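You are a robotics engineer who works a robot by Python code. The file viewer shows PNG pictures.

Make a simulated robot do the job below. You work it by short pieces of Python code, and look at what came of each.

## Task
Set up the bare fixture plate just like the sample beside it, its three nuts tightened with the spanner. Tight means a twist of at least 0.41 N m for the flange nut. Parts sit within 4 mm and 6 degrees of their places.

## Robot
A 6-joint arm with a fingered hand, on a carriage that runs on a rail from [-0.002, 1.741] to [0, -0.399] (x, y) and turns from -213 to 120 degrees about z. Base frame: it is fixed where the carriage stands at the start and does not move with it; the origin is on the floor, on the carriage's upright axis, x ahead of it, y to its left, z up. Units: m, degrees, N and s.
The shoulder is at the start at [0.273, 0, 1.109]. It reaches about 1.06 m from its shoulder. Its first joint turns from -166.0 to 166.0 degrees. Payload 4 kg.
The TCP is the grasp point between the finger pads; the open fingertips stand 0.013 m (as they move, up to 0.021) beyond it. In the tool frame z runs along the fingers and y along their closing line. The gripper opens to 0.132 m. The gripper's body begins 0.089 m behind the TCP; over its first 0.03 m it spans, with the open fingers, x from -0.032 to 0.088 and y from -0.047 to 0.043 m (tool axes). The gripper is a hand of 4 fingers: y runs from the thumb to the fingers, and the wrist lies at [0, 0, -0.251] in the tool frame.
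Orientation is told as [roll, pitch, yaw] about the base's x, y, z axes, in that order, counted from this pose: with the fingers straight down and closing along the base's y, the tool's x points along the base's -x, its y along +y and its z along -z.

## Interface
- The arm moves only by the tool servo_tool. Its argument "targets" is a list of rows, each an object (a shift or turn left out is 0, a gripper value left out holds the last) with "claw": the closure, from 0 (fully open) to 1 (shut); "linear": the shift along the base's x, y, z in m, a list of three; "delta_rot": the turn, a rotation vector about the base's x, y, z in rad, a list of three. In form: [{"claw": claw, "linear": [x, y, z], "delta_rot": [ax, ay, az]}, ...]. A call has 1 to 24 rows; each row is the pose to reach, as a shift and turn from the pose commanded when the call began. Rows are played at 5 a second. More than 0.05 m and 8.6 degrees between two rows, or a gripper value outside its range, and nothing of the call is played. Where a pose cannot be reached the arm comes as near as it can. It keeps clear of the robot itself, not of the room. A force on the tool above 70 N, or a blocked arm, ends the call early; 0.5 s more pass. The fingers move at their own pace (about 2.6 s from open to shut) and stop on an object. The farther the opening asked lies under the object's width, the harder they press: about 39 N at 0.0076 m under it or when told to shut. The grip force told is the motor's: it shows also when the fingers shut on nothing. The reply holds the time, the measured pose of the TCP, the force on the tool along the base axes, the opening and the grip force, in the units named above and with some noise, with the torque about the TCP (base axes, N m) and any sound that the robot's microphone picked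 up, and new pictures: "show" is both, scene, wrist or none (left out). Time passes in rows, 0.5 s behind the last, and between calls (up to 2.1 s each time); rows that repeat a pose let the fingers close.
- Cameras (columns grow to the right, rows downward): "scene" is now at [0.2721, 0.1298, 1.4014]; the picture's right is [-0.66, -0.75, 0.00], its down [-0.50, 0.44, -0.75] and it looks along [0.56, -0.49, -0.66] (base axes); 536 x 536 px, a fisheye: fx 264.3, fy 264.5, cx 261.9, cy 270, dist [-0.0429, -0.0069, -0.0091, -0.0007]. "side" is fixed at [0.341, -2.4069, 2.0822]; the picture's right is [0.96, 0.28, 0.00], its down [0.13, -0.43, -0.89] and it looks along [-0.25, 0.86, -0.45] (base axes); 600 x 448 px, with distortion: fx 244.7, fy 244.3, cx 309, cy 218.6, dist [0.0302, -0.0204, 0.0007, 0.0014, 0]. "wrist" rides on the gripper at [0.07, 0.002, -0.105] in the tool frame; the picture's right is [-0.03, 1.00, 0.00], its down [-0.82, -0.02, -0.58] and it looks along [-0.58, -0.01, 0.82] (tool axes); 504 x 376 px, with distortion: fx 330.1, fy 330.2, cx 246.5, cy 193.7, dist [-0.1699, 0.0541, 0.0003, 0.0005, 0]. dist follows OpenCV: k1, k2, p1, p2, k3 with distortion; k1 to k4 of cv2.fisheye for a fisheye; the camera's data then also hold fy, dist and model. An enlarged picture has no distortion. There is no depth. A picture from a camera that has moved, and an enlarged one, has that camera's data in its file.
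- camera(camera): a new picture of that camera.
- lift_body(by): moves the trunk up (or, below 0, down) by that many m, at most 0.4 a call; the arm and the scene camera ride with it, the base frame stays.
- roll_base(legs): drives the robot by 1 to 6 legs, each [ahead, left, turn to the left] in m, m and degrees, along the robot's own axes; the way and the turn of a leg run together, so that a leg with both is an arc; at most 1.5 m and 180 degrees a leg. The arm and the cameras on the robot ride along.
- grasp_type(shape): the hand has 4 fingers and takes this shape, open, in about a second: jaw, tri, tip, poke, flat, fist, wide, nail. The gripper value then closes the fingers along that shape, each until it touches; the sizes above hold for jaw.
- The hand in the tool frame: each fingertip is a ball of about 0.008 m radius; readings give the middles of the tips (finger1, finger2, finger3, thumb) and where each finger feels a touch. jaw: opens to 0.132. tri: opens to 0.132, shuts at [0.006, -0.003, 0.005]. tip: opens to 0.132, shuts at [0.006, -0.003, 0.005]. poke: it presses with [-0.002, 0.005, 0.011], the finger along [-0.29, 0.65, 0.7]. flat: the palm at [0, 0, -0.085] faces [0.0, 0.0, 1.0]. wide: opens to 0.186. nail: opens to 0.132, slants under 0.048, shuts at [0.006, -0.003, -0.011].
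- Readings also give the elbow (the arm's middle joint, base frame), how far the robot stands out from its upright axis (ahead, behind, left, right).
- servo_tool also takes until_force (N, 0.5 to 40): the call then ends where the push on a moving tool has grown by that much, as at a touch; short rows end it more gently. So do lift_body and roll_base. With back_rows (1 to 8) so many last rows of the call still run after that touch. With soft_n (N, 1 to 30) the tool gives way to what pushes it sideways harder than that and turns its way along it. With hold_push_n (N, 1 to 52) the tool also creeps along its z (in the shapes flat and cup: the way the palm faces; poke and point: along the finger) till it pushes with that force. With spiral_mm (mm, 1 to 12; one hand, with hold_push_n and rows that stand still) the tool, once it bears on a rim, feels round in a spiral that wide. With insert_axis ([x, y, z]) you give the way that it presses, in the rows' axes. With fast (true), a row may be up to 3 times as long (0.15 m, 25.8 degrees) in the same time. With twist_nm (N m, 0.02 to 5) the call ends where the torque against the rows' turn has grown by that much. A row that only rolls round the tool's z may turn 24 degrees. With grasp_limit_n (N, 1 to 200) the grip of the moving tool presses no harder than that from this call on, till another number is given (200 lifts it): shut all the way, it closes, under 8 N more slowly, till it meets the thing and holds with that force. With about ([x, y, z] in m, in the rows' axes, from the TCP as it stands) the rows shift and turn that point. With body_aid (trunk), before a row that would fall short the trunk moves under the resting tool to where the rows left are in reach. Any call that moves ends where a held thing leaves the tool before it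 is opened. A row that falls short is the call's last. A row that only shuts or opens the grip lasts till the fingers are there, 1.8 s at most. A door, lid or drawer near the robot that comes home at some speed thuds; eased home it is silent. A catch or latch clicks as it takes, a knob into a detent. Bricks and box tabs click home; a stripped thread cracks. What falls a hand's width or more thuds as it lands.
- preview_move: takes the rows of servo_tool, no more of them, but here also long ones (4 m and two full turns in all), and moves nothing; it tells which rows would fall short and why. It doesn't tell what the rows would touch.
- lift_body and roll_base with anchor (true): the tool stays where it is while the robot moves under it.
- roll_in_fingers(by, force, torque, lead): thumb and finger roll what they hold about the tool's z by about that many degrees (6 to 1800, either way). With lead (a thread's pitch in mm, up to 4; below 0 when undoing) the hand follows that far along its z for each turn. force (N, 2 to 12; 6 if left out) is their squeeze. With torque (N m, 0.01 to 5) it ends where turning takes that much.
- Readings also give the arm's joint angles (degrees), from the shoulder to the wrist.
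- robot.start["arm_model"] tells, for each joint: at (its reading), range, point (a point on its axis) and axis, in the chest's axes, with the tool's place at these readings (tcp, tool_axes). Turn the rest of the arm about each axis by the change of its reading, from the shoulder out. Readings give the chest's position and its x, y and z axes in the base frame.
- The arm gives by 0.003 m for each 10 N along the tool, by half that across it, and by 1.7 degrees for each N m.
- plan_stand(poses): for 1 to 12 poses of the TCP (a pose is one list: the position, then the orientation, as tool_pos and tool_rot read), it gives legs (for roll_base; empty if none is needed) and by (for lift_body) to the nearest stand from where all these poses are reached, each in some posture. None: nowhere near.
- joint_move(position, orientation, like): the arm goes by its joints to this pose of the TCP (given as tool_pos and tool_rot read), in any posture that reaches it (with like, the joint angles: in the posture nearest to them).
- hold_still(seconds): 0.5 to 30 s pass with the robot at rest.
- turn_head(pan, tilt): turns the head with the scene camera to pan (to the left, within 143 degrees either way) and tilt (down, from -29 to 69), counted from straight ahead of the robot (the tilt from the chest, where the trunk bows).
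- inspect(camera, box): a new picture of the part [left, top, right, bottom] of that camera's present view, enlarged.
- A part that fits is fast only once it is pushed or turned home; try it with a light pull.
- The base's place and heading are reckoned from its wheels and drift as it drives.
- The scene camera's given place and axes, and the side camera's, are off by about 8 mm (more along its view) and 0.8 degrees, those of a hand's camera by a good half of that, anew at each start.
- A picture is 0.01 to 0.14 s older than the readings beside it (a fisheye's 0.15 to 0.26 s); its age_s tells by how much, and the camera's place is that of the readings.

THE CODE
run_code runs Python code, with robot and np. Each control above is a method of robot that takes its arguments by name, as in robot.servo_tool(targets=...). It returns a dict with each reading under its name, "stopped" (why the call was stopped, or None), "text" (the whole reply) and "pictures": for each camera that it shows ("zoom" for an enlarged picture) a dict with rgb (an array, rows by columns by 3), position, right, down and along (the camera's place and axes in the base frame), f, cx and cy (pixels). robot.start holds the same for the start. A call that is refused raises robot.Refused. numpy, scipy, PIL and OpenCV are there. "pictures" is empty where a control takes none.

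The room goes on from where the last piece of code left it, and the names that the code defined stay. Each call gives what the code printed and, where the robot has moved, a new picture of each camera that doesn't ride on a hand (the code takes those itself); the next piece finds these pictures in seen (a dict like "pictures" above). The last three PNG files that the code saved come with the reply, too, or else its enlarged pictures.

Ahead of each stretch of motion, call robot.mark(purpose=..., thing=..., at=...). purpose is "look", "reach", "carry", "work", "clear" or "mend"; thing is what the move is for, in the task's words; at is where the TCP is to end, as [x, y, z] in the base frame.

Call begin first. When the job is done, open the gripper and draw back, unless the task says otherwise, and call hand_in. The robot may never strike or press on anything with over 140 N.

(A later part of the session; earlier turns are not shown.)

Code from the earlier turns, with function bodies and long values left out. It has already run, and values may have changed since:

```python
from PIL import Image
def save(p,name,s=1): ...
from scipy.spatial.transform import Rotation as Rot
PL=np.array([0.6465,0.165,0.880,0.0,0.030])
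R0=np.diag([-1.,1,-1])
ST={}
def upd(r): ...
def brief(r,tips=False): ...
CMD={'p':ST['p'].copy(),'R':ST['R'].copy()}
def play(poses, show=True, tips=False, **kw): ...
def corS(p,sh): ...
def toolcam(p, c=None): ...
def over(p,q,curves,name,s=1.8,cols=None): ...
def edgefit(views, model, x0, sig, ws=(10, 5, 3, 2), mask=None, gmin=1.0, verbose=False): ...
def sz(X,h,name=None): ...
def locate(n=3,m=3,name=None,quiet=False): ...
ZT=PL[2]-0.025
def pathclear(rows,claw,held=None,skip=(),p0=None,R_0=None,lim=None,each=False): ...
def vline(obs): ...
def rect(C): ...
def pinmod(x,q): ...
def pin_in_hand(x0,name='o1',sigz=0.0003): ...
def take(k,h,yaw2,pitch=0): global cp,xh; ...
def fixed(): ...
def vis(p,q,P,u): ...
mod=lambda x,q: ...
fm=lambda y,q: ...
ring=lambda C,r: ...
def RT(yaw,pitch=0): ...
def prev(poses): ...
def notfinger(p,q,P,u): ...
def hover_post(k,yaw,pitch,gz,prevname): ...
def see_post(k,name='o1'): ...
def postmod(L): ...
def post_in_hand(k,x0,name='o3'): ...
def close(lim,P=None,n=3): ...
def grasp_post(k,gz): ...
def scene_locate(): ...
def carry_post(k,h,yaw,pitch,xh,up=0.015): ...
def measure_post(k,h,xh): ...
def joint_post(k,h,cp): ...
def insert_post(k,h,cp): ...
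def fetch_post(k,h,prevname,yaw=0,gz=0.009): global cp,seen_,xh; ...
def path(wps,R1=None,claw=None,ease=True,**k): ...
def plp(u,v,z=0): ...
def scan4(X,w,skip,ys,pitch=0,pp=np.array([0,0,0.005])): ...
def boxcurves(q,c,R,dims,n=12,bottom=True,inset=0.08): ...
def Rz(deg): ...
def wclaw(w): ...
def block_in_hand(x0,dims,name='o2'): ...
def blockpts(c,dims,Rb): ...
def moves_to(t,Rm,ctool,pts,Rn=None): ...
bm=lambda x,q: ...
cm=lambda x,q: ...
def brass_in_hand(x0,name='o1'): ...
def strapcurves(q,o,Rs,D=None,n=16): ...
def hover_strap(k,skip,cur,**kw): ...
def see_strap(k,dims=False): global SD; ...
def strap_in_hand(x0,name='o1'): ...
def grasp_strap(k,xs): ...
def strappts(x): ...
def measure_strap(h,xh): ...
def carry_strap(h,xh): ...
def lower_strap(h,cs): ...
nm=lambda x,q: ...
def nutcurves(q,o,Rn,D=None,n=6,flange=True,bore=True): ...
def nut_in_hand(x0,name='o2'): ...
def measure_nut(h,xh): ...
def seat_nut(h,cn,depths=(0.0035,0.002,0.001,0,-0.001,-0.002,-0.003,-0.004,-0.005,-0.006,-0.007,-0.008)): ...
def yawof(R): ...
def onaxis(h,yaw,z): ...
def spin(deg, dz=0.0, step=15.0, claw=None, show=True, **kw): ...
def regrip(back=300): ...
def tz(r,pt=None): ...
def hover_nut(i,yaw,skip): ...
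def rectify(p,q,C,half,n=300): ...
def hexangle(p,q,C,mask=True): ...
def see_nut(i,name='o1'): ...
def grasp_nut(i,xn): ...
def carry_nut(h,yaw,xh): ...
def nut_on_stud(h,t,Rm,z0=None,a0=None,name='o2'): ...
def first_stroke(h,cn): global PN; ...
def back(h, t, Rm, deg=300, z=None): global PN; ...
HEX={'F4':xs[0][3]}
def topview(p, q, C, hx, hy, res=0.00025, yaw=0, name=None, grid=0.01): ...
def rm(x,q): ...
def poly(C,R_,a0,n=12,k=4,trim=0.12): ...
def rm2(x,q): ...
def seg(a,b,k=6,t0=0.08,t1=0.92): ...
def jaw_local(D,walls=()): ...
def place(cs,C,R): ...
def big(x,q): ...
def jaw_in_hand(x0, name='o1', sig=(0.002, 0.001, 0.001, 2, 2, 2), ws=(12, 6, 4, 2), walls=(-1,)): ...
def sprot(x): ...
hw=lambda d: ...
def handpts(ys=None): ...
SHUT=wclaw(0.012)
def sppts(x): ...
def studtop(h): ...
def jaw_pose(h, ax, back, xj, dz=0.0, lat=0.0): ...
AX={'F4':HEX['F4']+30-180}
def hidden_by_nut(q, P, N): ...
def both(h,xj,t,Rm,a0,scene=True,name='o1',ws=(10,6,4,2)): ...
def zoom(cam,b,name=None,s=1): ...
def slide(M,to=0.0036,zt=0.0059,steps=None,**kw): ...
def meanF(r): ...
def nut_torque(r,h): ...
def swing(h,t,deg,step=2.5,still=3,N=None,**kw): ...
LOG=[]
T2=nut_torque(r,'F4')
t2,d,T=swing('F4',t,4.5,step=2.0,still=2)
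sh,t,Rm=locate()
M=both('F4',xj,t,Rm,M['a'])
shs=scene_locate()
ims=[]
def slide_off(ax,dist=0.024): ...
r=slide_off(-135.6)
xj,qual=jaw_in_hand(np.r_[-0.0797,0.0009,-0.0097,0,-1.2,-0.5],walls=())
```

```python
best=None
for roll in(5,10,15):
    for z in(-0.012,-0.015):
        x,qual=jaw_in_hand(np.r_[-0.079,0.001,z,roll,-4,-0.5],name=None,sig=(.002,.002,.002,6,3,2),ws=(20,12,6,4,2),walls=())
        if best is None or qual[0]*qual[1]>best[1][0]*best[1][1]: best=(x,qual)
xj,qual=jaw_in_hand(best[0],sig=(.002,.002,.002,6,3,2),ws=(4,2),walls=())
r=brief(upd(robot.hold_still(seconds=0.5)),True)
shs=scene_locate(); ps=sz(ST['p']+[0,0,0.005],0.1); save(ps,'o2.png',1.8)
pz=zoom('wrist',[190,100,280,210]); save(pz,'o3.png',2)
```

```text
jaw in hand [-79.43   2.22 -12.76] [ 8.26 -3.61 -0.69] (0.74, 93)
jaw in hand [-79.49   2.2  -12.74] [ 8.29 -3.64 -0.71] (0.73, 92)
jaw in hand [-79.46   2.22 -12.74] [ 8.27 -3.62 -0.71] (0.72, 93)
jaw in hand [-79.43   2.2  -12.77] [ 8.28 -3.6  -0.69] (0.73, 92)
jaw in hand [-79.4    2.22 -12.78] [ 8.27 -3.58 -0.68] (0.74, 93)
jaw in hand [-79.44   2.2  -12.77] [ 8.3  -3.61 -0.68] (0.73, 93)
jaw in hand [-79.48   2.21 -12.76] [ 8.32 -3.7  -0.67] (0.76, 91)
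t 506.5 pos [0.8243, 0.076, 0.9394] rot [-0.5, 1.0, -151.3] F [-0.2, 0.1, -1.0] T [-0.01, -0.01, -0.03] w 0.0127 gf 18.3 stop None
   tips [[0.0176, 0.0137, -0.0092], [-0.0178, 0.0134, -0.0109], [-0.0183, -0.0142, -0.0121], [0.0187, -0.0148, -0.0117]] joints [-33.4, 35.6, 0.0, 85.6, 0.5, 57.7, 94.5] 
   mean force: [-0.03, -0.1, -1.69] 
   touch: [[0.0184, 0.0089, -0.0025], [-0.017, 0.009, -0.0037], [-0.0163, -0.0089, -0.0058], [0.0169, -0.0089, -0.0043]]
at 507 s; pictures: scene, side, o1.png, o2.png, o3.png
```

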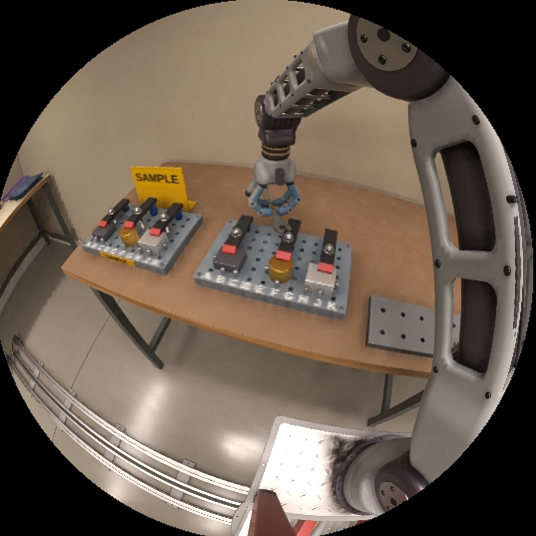

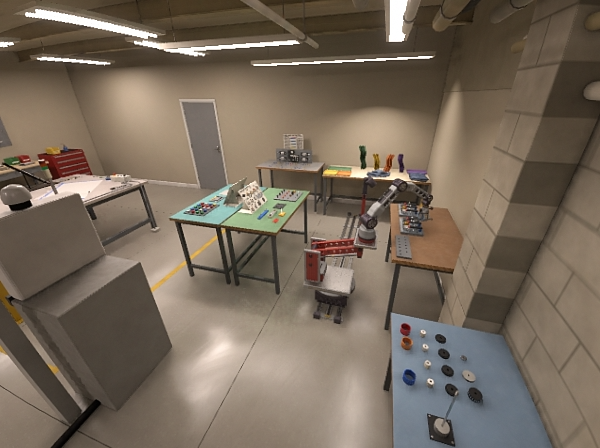

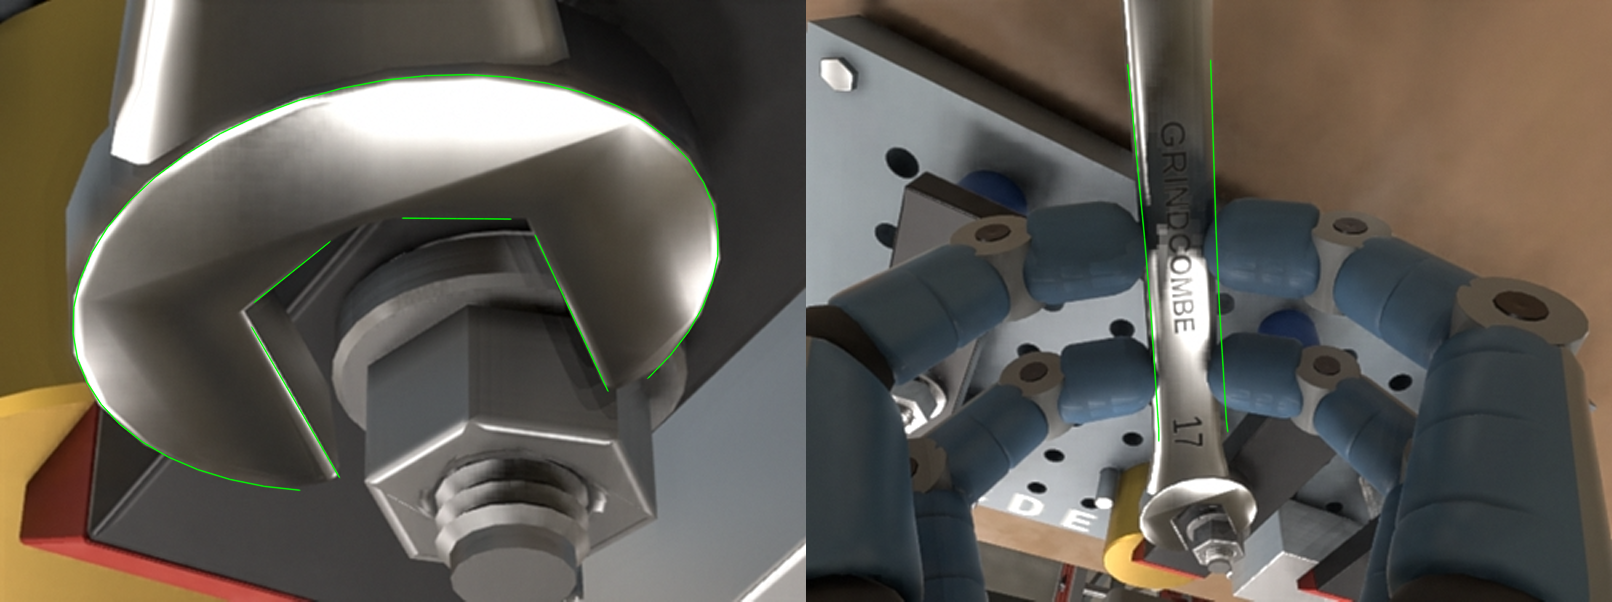

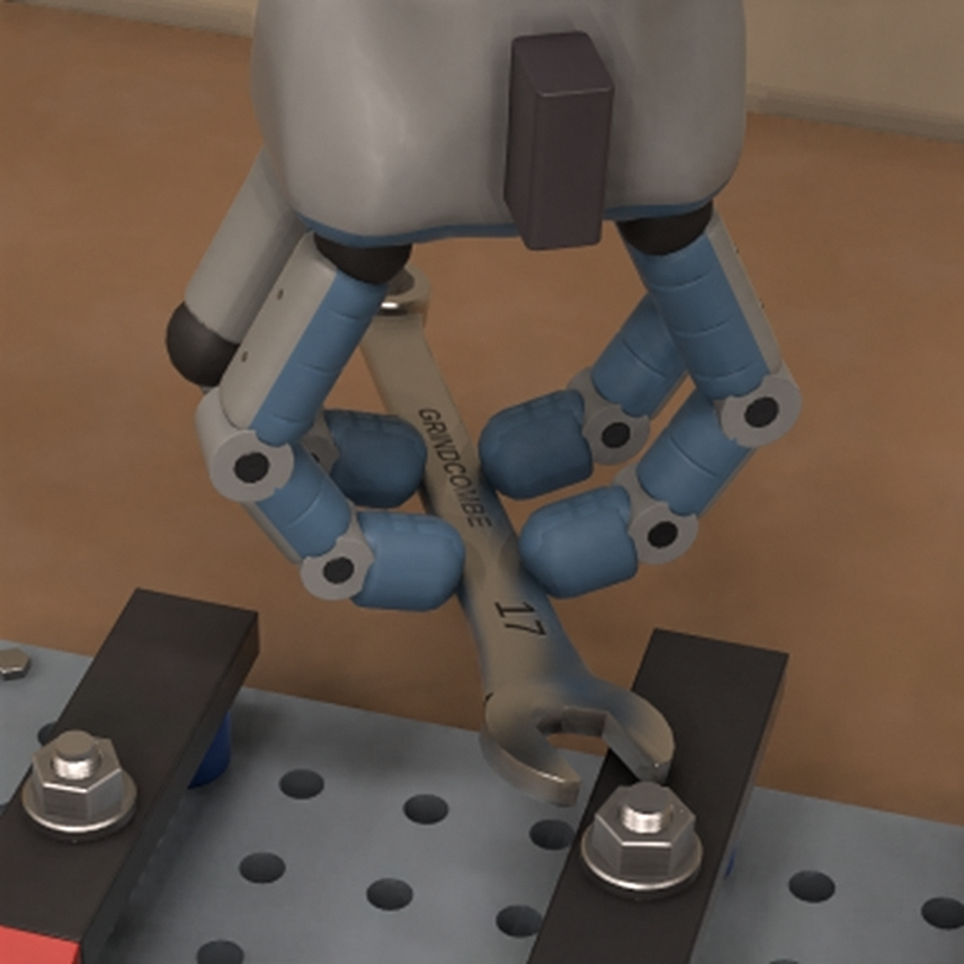

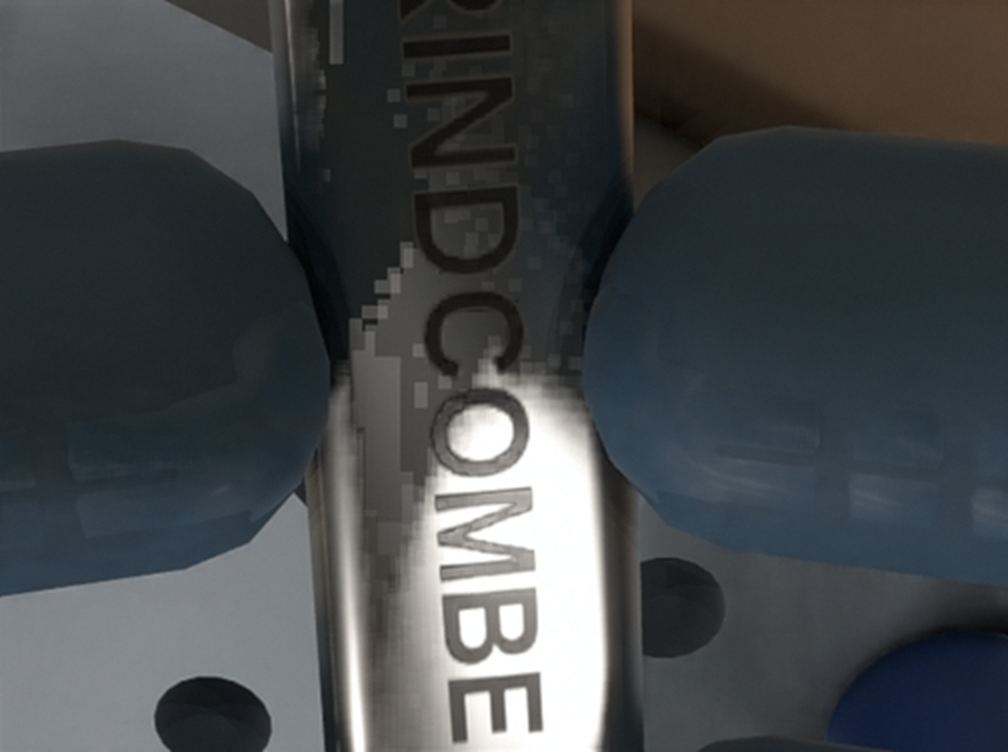

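```python
xa_,qual=jaw_in_hand(xj,name=None,sig=(.002,.002,.002,6,3,2),ws=(6,4,2),walls=())
r=brief(upd(robot.hold_still(seconds=1.0)),True)
xj,qual=jaw_in_hand(xa_,name='o1',sig=(.002,.002,.002,6,3,2),ws=(6,4,2),walls=())
AX['J4']=HEX['J4']+30-180
for h in('J4',):
  for d in range(0,61,10):
    P_,R_=jaw_pose(h,AX[h]-d,0.0036,xj); c=pathclear([(P_,R_,None)],SHUT,sppts(xj),skip=('nut'+h,'hex'+h,'stud'+h),p0=P_,R_0=R_); print(d,Rot.from_matrix(R_@R0.T).as_euler('xyz',degrees=True).round(1),sorted((v,k) for k,v in c.items())[:3])
print(prev([jaw_pose('J4',AX['J4']-d,0.0036,xj) for d in range(0,51,10)]))
sh,t,Rm=locate()
```

```text
jaw in hand [-79.47   2.07 -12.89] [ 8.22 -3.76 -0.59] (0.73, 92)
t 507.5 pos [0.8243, 0.076, 0.9393] rot [-0.5, 1.0, -151.3] F [0.2, 1.3, -1.0] T [0.0, 0.04, -0.02] w 0.0125 gf 20.3 stop None
   tips [[0.0176, 0.0137, -0.0092], [-0.0178, 0.0134, -0.0109], [-0.0183, -0.0142, -0.0121], [0.0187, -0.0148, -0.0117]] joints [-33.4, 35.6, 0.0, 85.7, 0.5, 57.7, 94.5] 
   mean force: [0.13, -0.13, -1.48] 
   touch: [[0.0205, 0.0095, -0.0031], [-0.0168, 0.0092, -0.0036], [-0.0161, -0.0088, -0.0071], [0.0163, -0.0095, -0.0038]]
jaw in hand [-79.47   2.14 -12.69] [ 9.21 -3.45 -0.56] (0.73, 93)
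0 [   9.2    3.5 -173.1] [(4.0, 'strapJ4'), (14.2, 'strapF4'), (15.7, 'postmid')]
10 [  9.2   3.5 176.9] [(0.5, 'strapJ4'), (12.6, 'postmid'), (22.1, 'strapF4')]
20 [  9.2   3.5 166.9] [(0.5, 'strapJ4'), (12.5, 'postmid'), (28.3, 'alu')]
30 [  9.2   3.5 156.9] [(0.5, 'strapJ4'), (12.5, 'postmid'), (27.5, 'alu')]
40 [  9.2   3.5 146.9] [(1.4, 'strapJ4'), (13.9, 'postmid'), (26.2, 'alu')]
50 [  9.2   3.5 136.9] [(2.7, 'strapJ4'), (16.1, 'postmid'), (25.3, 'alu')]
60 [  9.2   3.5 126.9] [(4.0, 'strapJ4'), (20.5, 'postmid'), (24.8, 'alu')]
every row is in reach
holes 5 res 0.36 tool [0.8231 0.0752 0.9387] rot [  -0.36    0.9  -151.3 ] cmd-tool [0.7 1.3 0.1]
at 508 s; pictures: scene, side, o1.png
```

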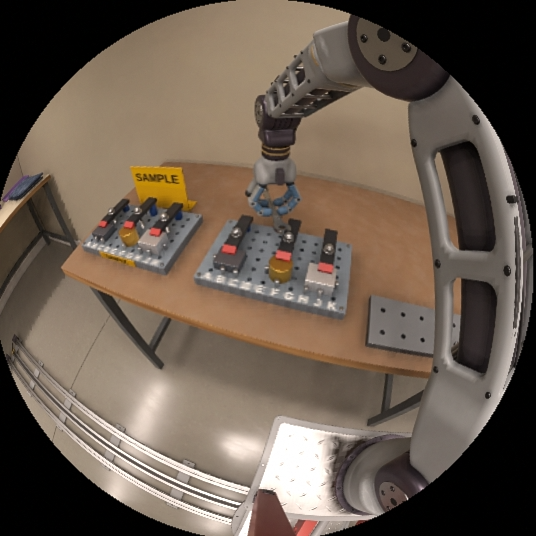

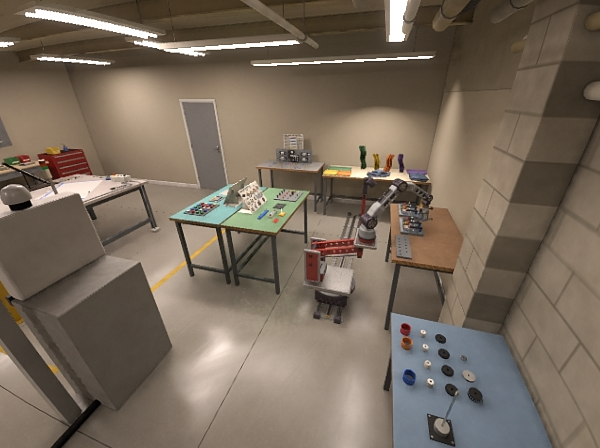

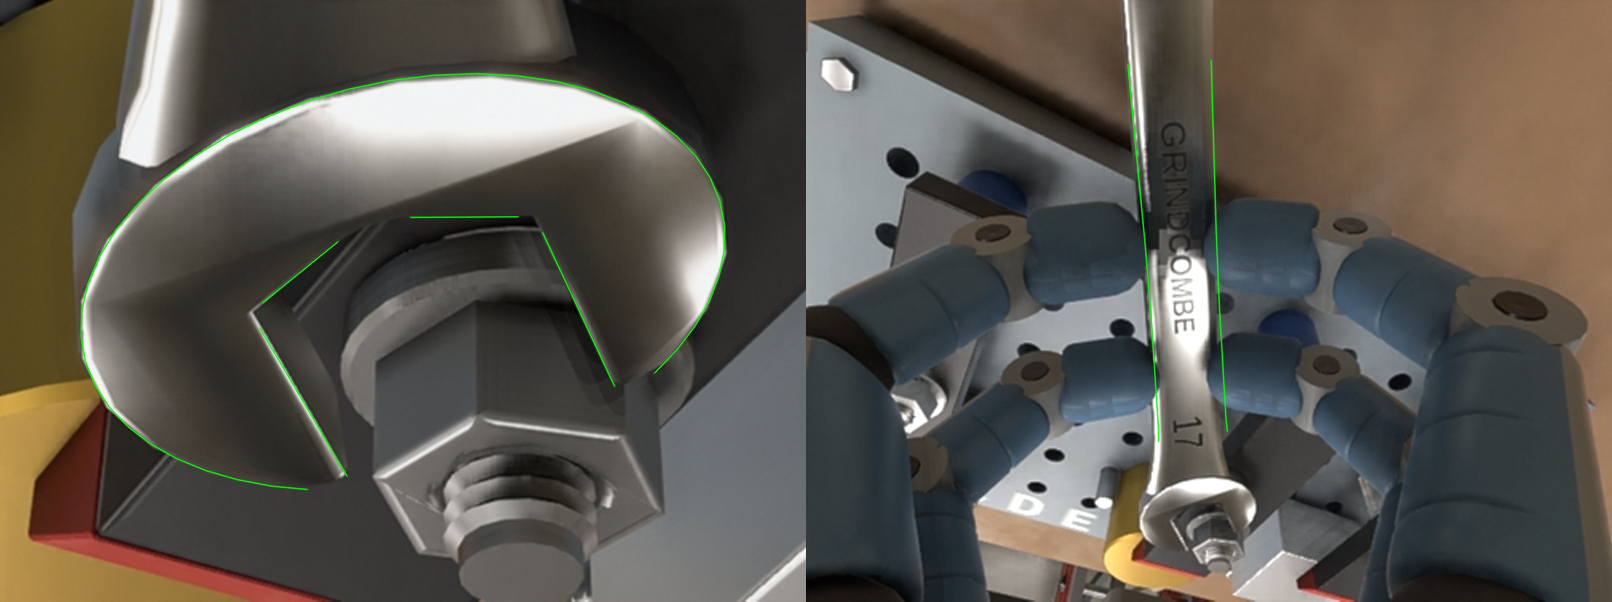

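```python
xa_,qual=jaw_in_hand(xj,name=None,sig=(.002,.002,.002,6,3,2),ws=(6,4,2),walls=())
r=brief(upd(robot.hold_still(seconds=0.5)),True)
xj,qual=jaw_in_hand(xa_,name='o1',sig=(.002,.002,.002,6,3,2),ws=(6,4,2),walls=())
```

```text
jaw in hand [-79.45   2.14 -12.71] [ 9.21 -3.45 -0.58] (0.73, 93)
t 508.0 pos [0.8243, 0.076, 0.9393] rot [-0.5, 1.0, -151.3] F [-0.8, -1.1, -0.6] T [0.0, 0.02, 0.0] w 0.0125 gf 19.8 stop None
   tips [[0.0176, 0.0137, -0.0092], [-0.0178, 0.0134, -0.0109], [-0.0183, -0.0142, -0.0121], [0.0187, -0.0148, -0.0117]] joints [-33.4, 35.6, 0.0, 85.7, 0.5, 57.7, 94.5] 
   mean force: [0.16, 0.15, -1.28] 
   touch: [[0.02, 0.0092, -0.0035], [-0.0165, 0.0088, -0.0039], [-0.0161, -0.0088, -0.0072], [0.0166, -0.009, -0.0045]]
jaw in hand [-79.54   2.13 -12.65] [ 9.21 -3.52 -0.63] (0.74, 92)
at 508 s; pictures: scene, side, o1.png
```

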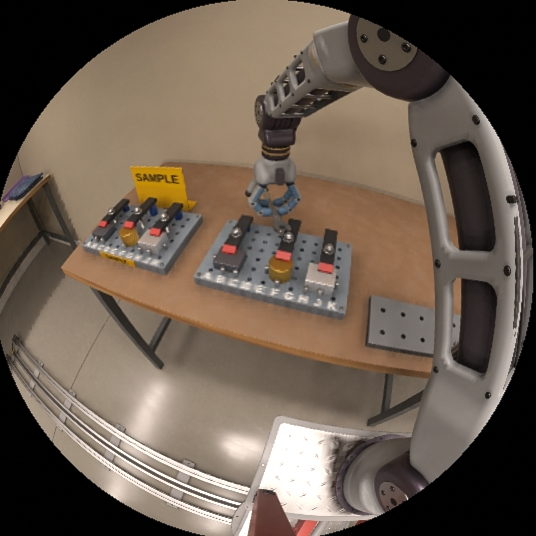

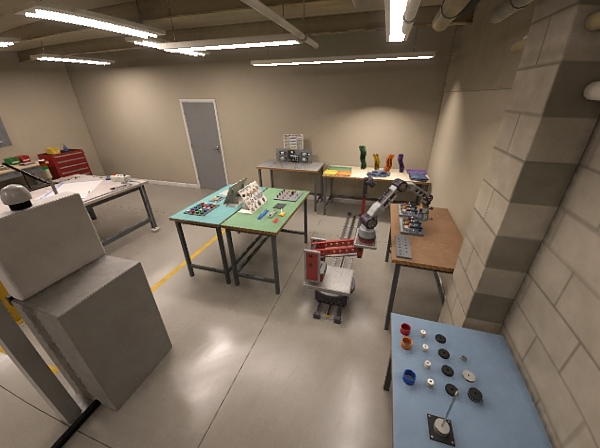

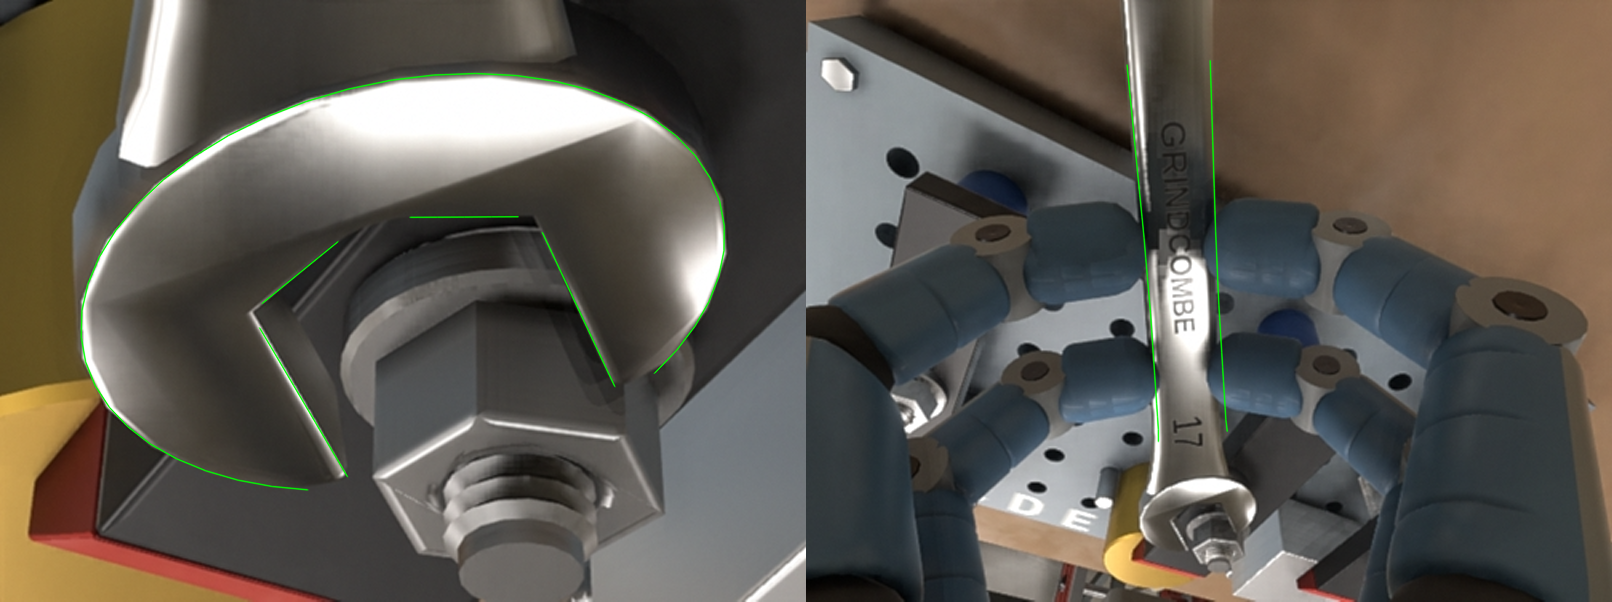

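```python
p2=zoom('wrist',[130,0,370,376]); q2=toolcam(p2)
for nme,u,xx in(('thumb',(993,233),0.018),('f3',(1035,371),-0.018),('f1',(1350,226),0.018),('f2',(1326,365),-0.018)):
    u=np.array([(u[0]-806)/1.6,u[1]/1.6]); d=q2['along']+q2['right']*(u[0]-q2['cx'])/q2['f']+q2['down']*(u[1]-q2['cy'])/q2['f']
    print(nme,[((q2['position']+d*(xx+o-q2['position'][0])/d[0])*1e3).round(1) for o in(0.008,0.0095)])
print(q2.keys())
```

```text
thumb [array([ 26. , -37.4, -13.5]), array([ 27.5, -36. , -16.5])]
f3 [array([-10. , -36.1, -15.8]), array([ -8.5, -35.3, -17.5])]
f1 [array([ 26. ,  35.5, -13.1]), array([ 27.5,  34.5, -16.1])]
f2 [array([-10. ,  34.8, -15.3]), array([ -8.5,  34.2, -16.9])]
dict_keys(['position', 'right', 'down', 'along', 'f', 'cx', 'cy', 'age_s', 'rgb', 'cam'])
at 508 s; pictures: 1695_zoom.png
```

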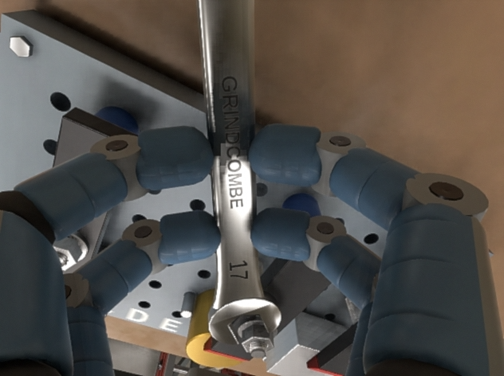

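```python
def jaw_pose(h,ax,back,xj,dz=0.0,lat=0.0,pit=1.5):
    Rj=Rz(ax); R=Rj@Rot.from_euler('y',pit,degrees=True).as_matrix()@(sprot(xj)@Rz(15)).T; C=studtop(h)+[0,0,-0.0042+dz]+Rj@[-back,lat,0]
    return C-R@xj[:3],R
def via(keys,vmax=0.014,acc=0.004,amax=4.0,v1=0.002,blend=0.012,rspan=(0.1,0.85)):
    # keys: jaw-centre points, then the final tool orientation; the path is planned for the jaw centre
    pts,R1=keys; c0=CMD['p']+CMD['R']@xj[:3]
    rows=path(pts,R1,vmax=vmax,acc=acc,amax=amax,blend=blend,rspan=rspan,v1=v1,p0=c0)
    return [(p-R@xj[:3],R,None) for p,R,_ in rows]
def ctr(P,R): return P+R@xj[:3]
for d in range(0,51,10):
    P_,R_=jaw_pose('J4',AX['J4']-d,0.0036,xj); c=pathclear([(P_,R_,None)],SHUT,sppts(xj),skip=('nutJ4','hexJ4','studJ4'),p0=P_,R_0=R_); print(d,Rot.from_matrix(R_@R0.T).as_euler('xyz',degrees=True).round(1),sorted((v,k) for k,v in c.items())[:2])
CMD['p']=t.copy(); CMD['R']=Rm.copy()
Pg,Rg=jaw_pose('J4',AX['J4'],0.028,xj,0.001); cg=ctr(Pg,Rg); c0=ctr(t,Rm)
ca=ctr(*jaw_pose('J4',AX['J4'],0.048,xj,0.011))
rows=via(([c0+Rz(-135.6)@[-0.026,0,0.006],np.r_[0.783,-0.03,c0[2]+0.006],ca,cg],Rg),blend=[0.012,0.012,0.01])
c=pathclear(rows,SHUT,sppts(xj)); print(len(rows),sorted((v,k) for k,v in c.items())[:6]); print(prev([(a,b) for a,b,_ in rows[:24]]))
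assert min(c.values())>3
robot.mark(purpose='carry',thing='spanner',at=list(jaw_pose('J4',AX['J4'],0.0036,xj)[0]))
play(rows,tips=True)
robot.hold_still(seconds=0.5)
sh,t,Rm=locate(); M=both('J4',xj,t,Rm,HEX['J4'])
```

```text
0 [   8.8    5.  -173.2] [(4.9, 'strapJ4'), (16.6, 'strapF4')]
10 [  8.8   5.  176.8] [(3.5, 'strapJ4'), (15.5, 'postmid')]
20 [  8.8   5.  166.8] [(3.5, 'strapJ4'), (15.5, 'postmid')]
30 [  8.8   5.  156.8] [(3.5, 'strapJ4'), (15.5, 'postmid')]
40 [  8.8   5.  146.8] [(4.3, 'strapJ4'), (16.8, 'postmid')]
50 [  8.8   5.  136.8] [(4.9, 'strapJ4'), (19.1, 'postmid')]
14 [(5.1, 'strapF4'), (5.9, 'strapJ4'), (6.0, 'hexJ4'), (6.0, 'nutJ4'), (6.2, 'hexF4'), (6.2, 'nutF4')]
every row is in reach
t 511.0 pos [0.8415, -0.0522, 0.9356] rot [8.7, 5.2, -173.1] F [0.5, -0.1, -0.9] T [0.0, 0.0, 0.0] w 0.0118 gf 20.0 stop None
   tips [[0.0176, 0.013, -0.0106], [-0.0177, 0.0136, -0.0112], [-0.0188, -0.0151, -0.0106], [0.0181, -0.015, -0.0113]] joints [-26.3, 30.0, 0.0, 96.9, -12.7, 51.8, 117.5] 
   touch: [[0.018, 0.0079, -0.0043], [-0.017, 0.0085, -0.0036], [-0.0175, -0.0098, -0.0059], [0.0158, -0.0097, -0.0043]] 
   joints allow a turn about the tool's z of: [50.0, -290.0]
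holes 3 res 0.6 tool [ 0.8406 -0.0529  0.935 ] rot [   8.8     4.96 -173.09] cmd-tool [-0.4 -0.3 -0. ]
jaw in hand [-81.63   0.64 -11.1 ] [ 6.08 -4.23 -0.8 ] | nut off [-0.36 -0.14  0.82] flat normal -6.8 scene [0.15 0.19 0.4 ] (0.63, 219)
  stud top in the jaw frame [27.27  1.7   5.89] jaw rpy [   2.81   -0.05 -157.73] corner - jaw axis 0.98
at 512 s; pictures: scene, side, o1.png
```

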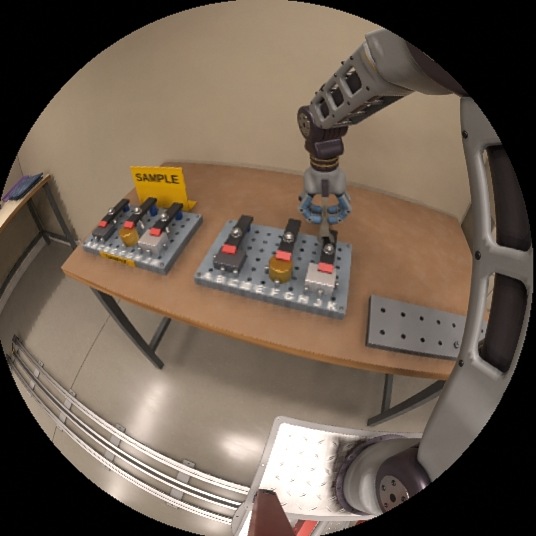

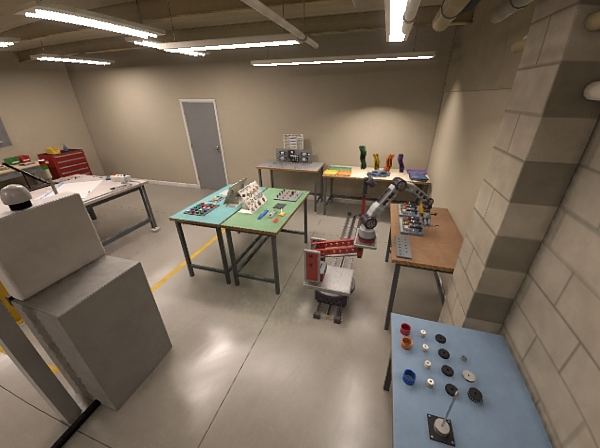

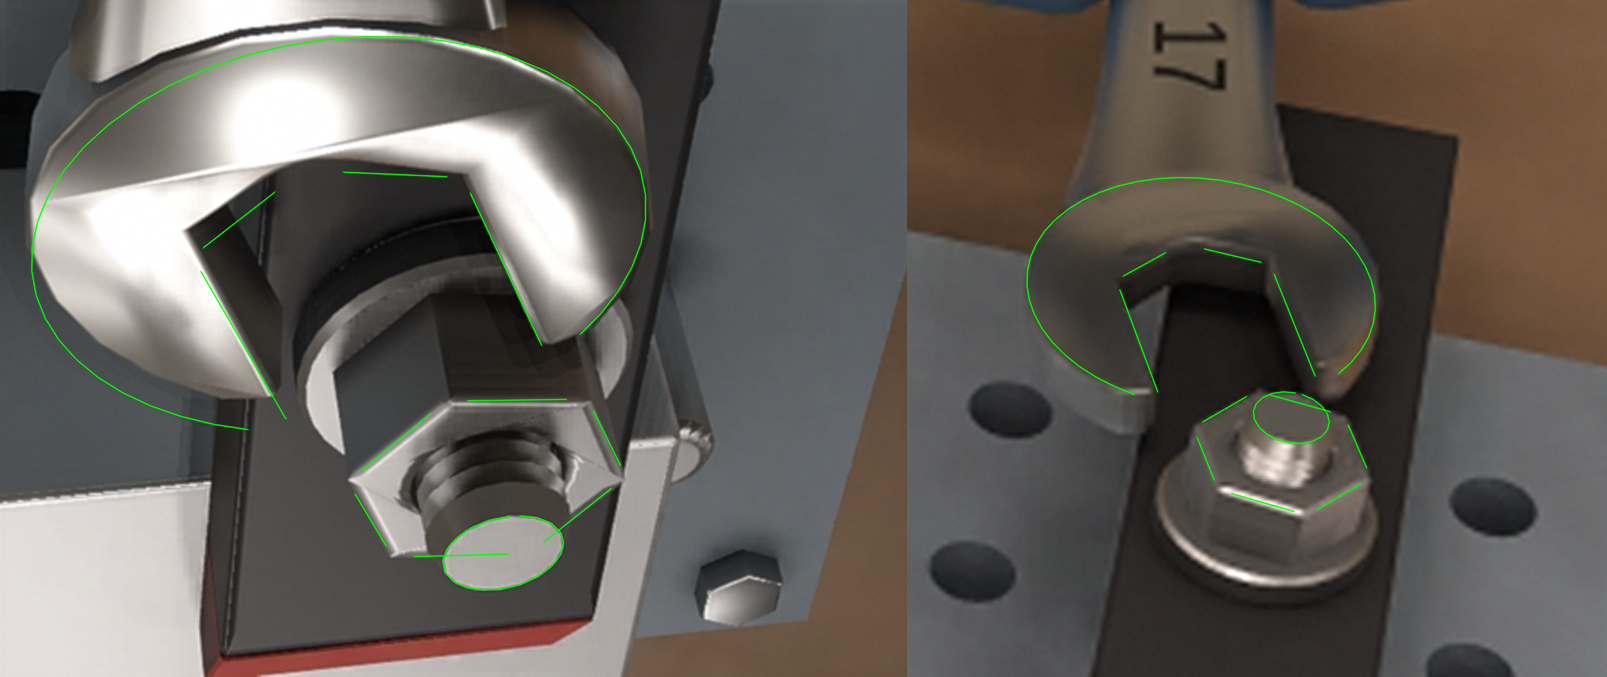

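```python
def refit(xj,name=None):
    best=None
    for roll in(-4,2,8):
        for dz in(0,0.002):
            x0=xj.copy(); x0[3]=roll; x0[2]+=dz
            x,qual=jaw_in_hand(x0,name=None,sig=(.002,.002,.002,6,3,2),ws=(20,12,6,4,2),walls=())
            if best is None or qual[0]*qual[1]>best[1][0]*best[1][1]: best=(x,qual)
    return best[0]
xj=refit(xj)
M=both('J4',xj,t,Rm,HEX['J4'],ws=(6,4,2))
```

```text
jaw in hand [-80.37   0.51 -10.86] [ 0.74 -3.19 -1.06] (0.72, 89)
jaw in hand [-83.83   2.19  -7.86] [-7.44 -1.89 -2.1 ] (0.57, 82)
jaw in hand [-80.71   0.46 -10.61] [ 0.99 -3.14 -1.04] (0.71, 89)
jaw in hand [-80.87   0.44 -10.52] [ 0.95 -3.27 -1.03] (0.72, 89)
jaw in hand [-80.69   0.46 -10.63] [ 0.99 -3.1  -1.04] (0.69, 88)
jaw in hand [-80.87   0.44 -10.53] [ 0.96 -3.25 -1.04] (0.73, 88)
jaw in hand [-80.55   0.47 -10.71] [ 0.86 -3.23 -1.05] | nut off [-0.52 -0.17  0.72] flat normal -8.6 scene [0.32 0.12 0.53] (0.76, 228)
  stud top in the jaw frame [28.53  1.44  6.11] jaw rpy [   8.12   -0.5  -157.67] corner - jaw axis -0.96
at 512 s; pictures: o1.png
```

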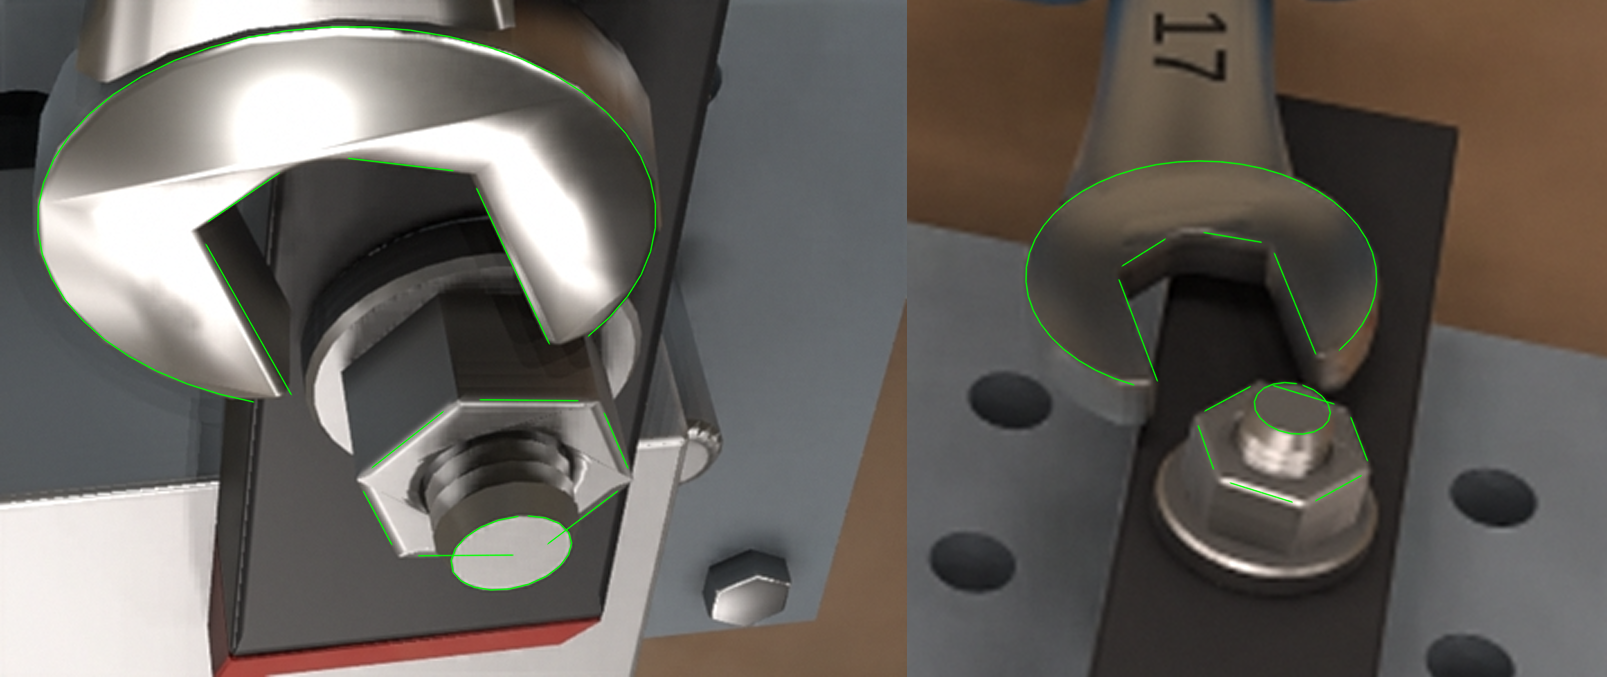

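```python
xj=M['xj'].copy()
Rs=Rz(-173)@Rot.from_euler('y',-7.1,degrees=True).as_matrix(); Rr=Rs@sprot(xj).T
CR=np.array([0.8115,-0.029,PL[2]+0.0066+0.0016]); print('tool',CR-Rr@xj[:3],Rot.from_matrix(Rr@R0.T).as_euler('xyz',degrees=True))
X=CR-Rr@xj[:3]+sppts(xj)[:,:3]@Rr.T; print('lowest of spanner over the table',(X[:,2]-sppts(xj)[:,3]).min()-ZT)
CMD['p']=t.copy(); CMD['R']=Rm.copy(); c0=ctr(t,Rm)
rows=via(([c0+[0.012,0.003,0.006],np.r_[0.806,-0.030,c0[2]+0.005],CR+[0,0,0.018],CR+[0,0,0.005]],Rr),blend=[0.006,0.012,0.008],vmax=0.011,acc=0.003,amax=2,rspan=(0.1,0.9))
c=pathclear(rows,SHUT,sppts(xj)); print(len(rows),sorted((v,k) for k,v in c.items())[:6]); print(prev([(a,b) for a,b,_ in rows[:24]]))
print(sorted((v,k) for k,v in pathclear(rows[1:],SHUT,sppts(xj),p0=rows[0][0],R_0=rows[0][1]).items())[:4])
```

```text
tool [ 0.8907 -0.0204  0.8761] [   0.9561   -3.8565 -174.023 ]
lowest of spanner over the table 0.0009140755583610938
13 [(3.8, 'strapJ4'), (4.9, 'plate'), (5.5, 'nutJ4'), (5.9, 'table'), (6.2, 'hexJ4'), (11.0, 'studJ4')]
every row is in reach
[(4.9, 'plate'), (5.9, 'table'), (6.5, 'strapJ4'), (10.0, 'nutJ4')]
at 512 s; pictures: scene, side
```

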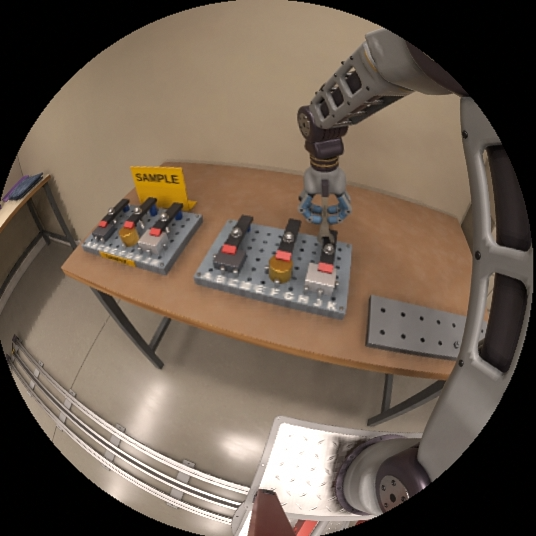

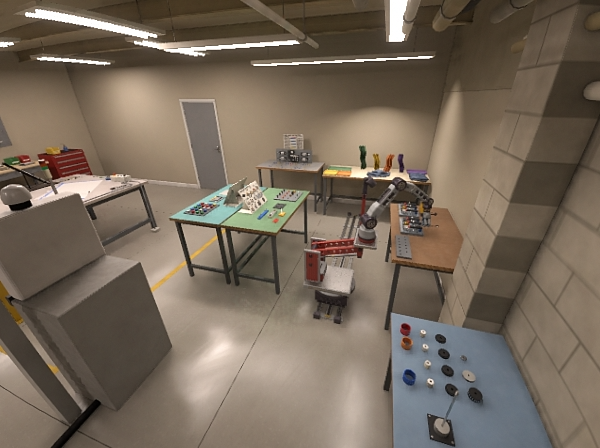

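```python
robot.mark(purpose='mend',thing='spanner',at=list(CR-Rr@xj[:3]))
play(rows,tips=True)
xj,qual=jaw_in_hand(xj,sig=(.002,.002,.002,6,3,2),ws=(20,12,6,4,2),walls=())
sh,t,Rm=locate()
X=t+sppts(xj)[:,:3]@Rm.T; print('ring over table',(X[:,2]-sppts(xj)[:,3]).min()-ZT,'head',ctr(t,Rm),Rot.from_matrix(Rm@sprot(xj)).as_euler('xyz',degrees=True))
```

```text
t 514.4 pos [0.8923, -0.02, 0.8828] rot [0.9, -3.5, -174.3] F [0.0, 0.1, -0.7] T [0.0, 0.02, -0.03] w 0.0116 gf 19.9 stop None
   tips [[0.0176, 0.013, -0.0106], [-0.0177, 0.0136, -0.0112], [-0.0185, -0.0148, -0.0106], [0.0184, -0.0151, -0.0103]] joints [-22.9, 43.7, 0.0, 80.1, 0.2, 59.8, 106.9] 
   touch: [[0.0183, 0.0076, -0.004], [-0.0171, 0.0073, -0.0037], [-0.0167, -0.0095, -0.0061], [0.0181, -0.0094, -0.0044]] 
   joints allow a turn about the tool's z of: [60.0, -280.0]
jaw in hand [-79.18   0.61 -11.52] [ 1.42 -2.47 -0.6 ] (0.62, 93)
holes 0 res None tool [ 0.8931 -0.0198  0.8801] rot [   0.94   -3.54 -174.15] cmd-tool [-2.4 -0.6  1. ]
ring over table 0.008803515673832418 head [ 0.8152 -0.0282  0.8965] [  -0.5349   -6.01   -173.5499]
at 514 s; pictures: scene, side, o1.png
```

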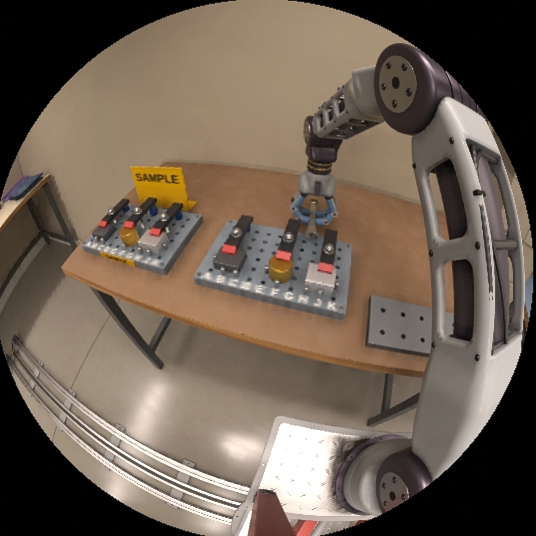

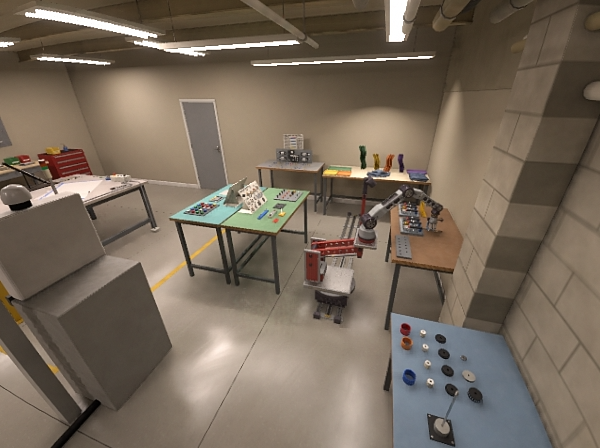

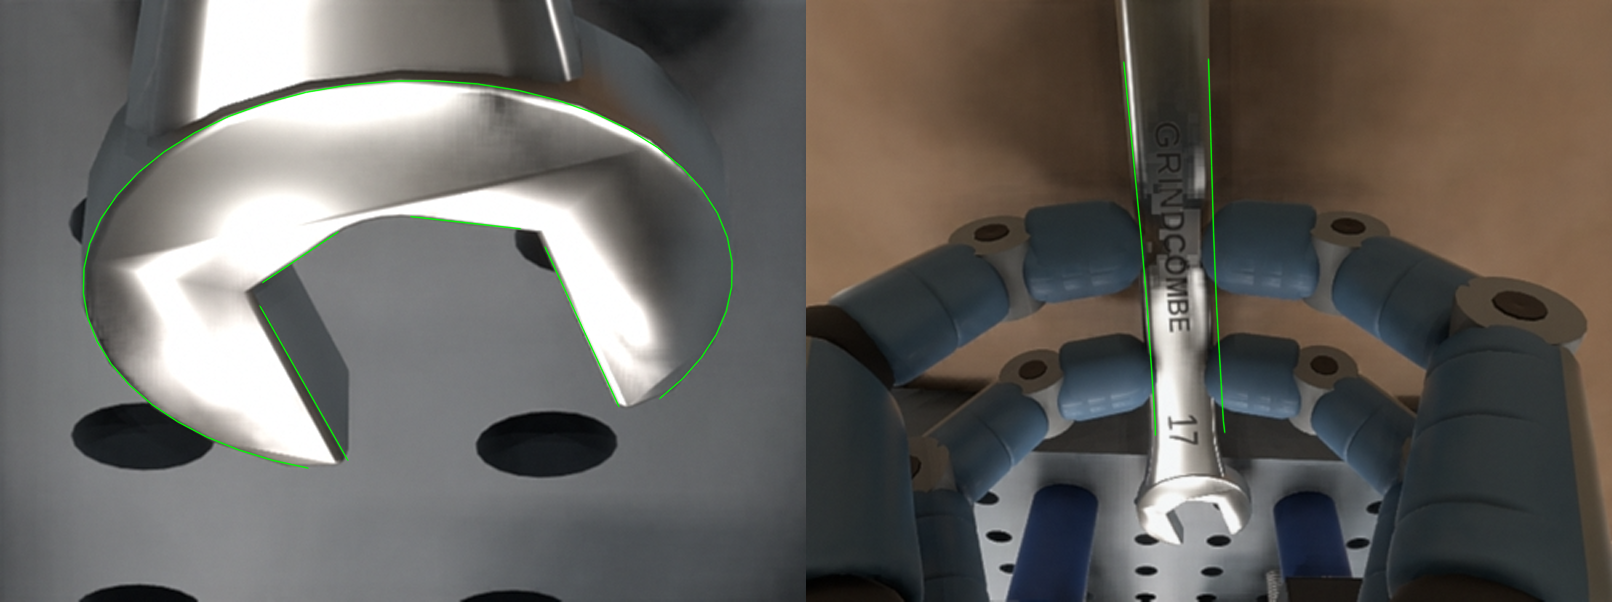

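```python
R0_=CMD['R'].copy(); c0=CMD['p']+R0_@xj[:3]; axp=Rz(-173.5)@[0,1.,0]
rows=[]
for d,k in((0.0015,0.3),(0.0035,0.7),(0.005,1),(0.006,1),(0.007,1),(0.008,1),(0.009,1),(0.010,1)):
    R_=Rot.from_rotvec(axp*np.radians(-1.0*k)).as_matrix()@R0_; rows.append((c0+[-0.002*k,0,-d]-R_@xj[:3],R_,None))
r=play(rows,until_force=3,tips=True); Rk=rows[-1][1]
r=brief(upd(robot.hold_still(seconds=0.5)),True)
xj,qual=jaw_in_hand(xj,sig=(.002,.002,.002,6,3,2),ws=(20,12,6,4,2),walls=())
ps=sz([0.90,-0.02,0.875],0.12); save(ps,'o2.png',1.8)
```

```text
t 516.1 pos [0.8894, -0.0214, 0.877] rot [0.7, -4.5, -174.2] F [-0.5, 0.6, -1.5] T [0.03, 0.0, 0.0] w 0.0117 gf 20.1 stop stopped in row 6: the force on the tool changed by as much as was asked; the commanded pose now lies on the row's line, as far along as the tool got
   tips [[0.0176, 0.013, -0.0106], [-0.0177, 0.0136, -0.0112], [-0.0185, -0.0148, -0.0106], [0.0184, -0.0151, -0.0103]] joints [-22.8, 44.2, 0.0, 80.2, 0.7, 60.1, 106.6] 
   touch: [[0.0178, 0.0078, -0.0043], [-0.0169, 0.0085, -0.0044], [-0.0153, -0.0092, -0.0064], [0.018, -0.0099, -0.0044]] 
   joints allow a turn about the tool's z of: [60.0, -270.0] 
   stopped in row 6: the force on the tool changed by as much as was asked; the commanded pose now lies on the row's line, as far along as the tool got
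t 516.6 pos [0.8895, -0.0214, 0.8771] rot [0.7, -4.5, -174.2] F [1.1, 0.0, -1.2] T [-0.01, 0.01, 0.02] w 0.0118 gf 20.0 stop None
   tips [[0.0176, 0.013, -0.0106], [-0.0177, 0.0136, -0.0112], [-0.0185, -0.0148, -0.0106], [0.0184, -0.0151, -0.0103]] joints [-22.8, 44.2, 0.0, 80.2, 0.7, 60.1, 106.6] 
   mean force: [-0.32, 0.04, -1.33] 
   touch: [[0.018, 0.0082, -0.004], [-0.0169, 0.0081, -0.0038], [-0.0157, -0.0102, -0.0057], [0.0182, -0.0102, -0.0032]]
jaw in hand [-79.13   1.02 -11.63] [ 3.01 -2.44 -0.61] (0.64, 91)
at 517 s; pictures: scene, side, o1.png, o2.png
```

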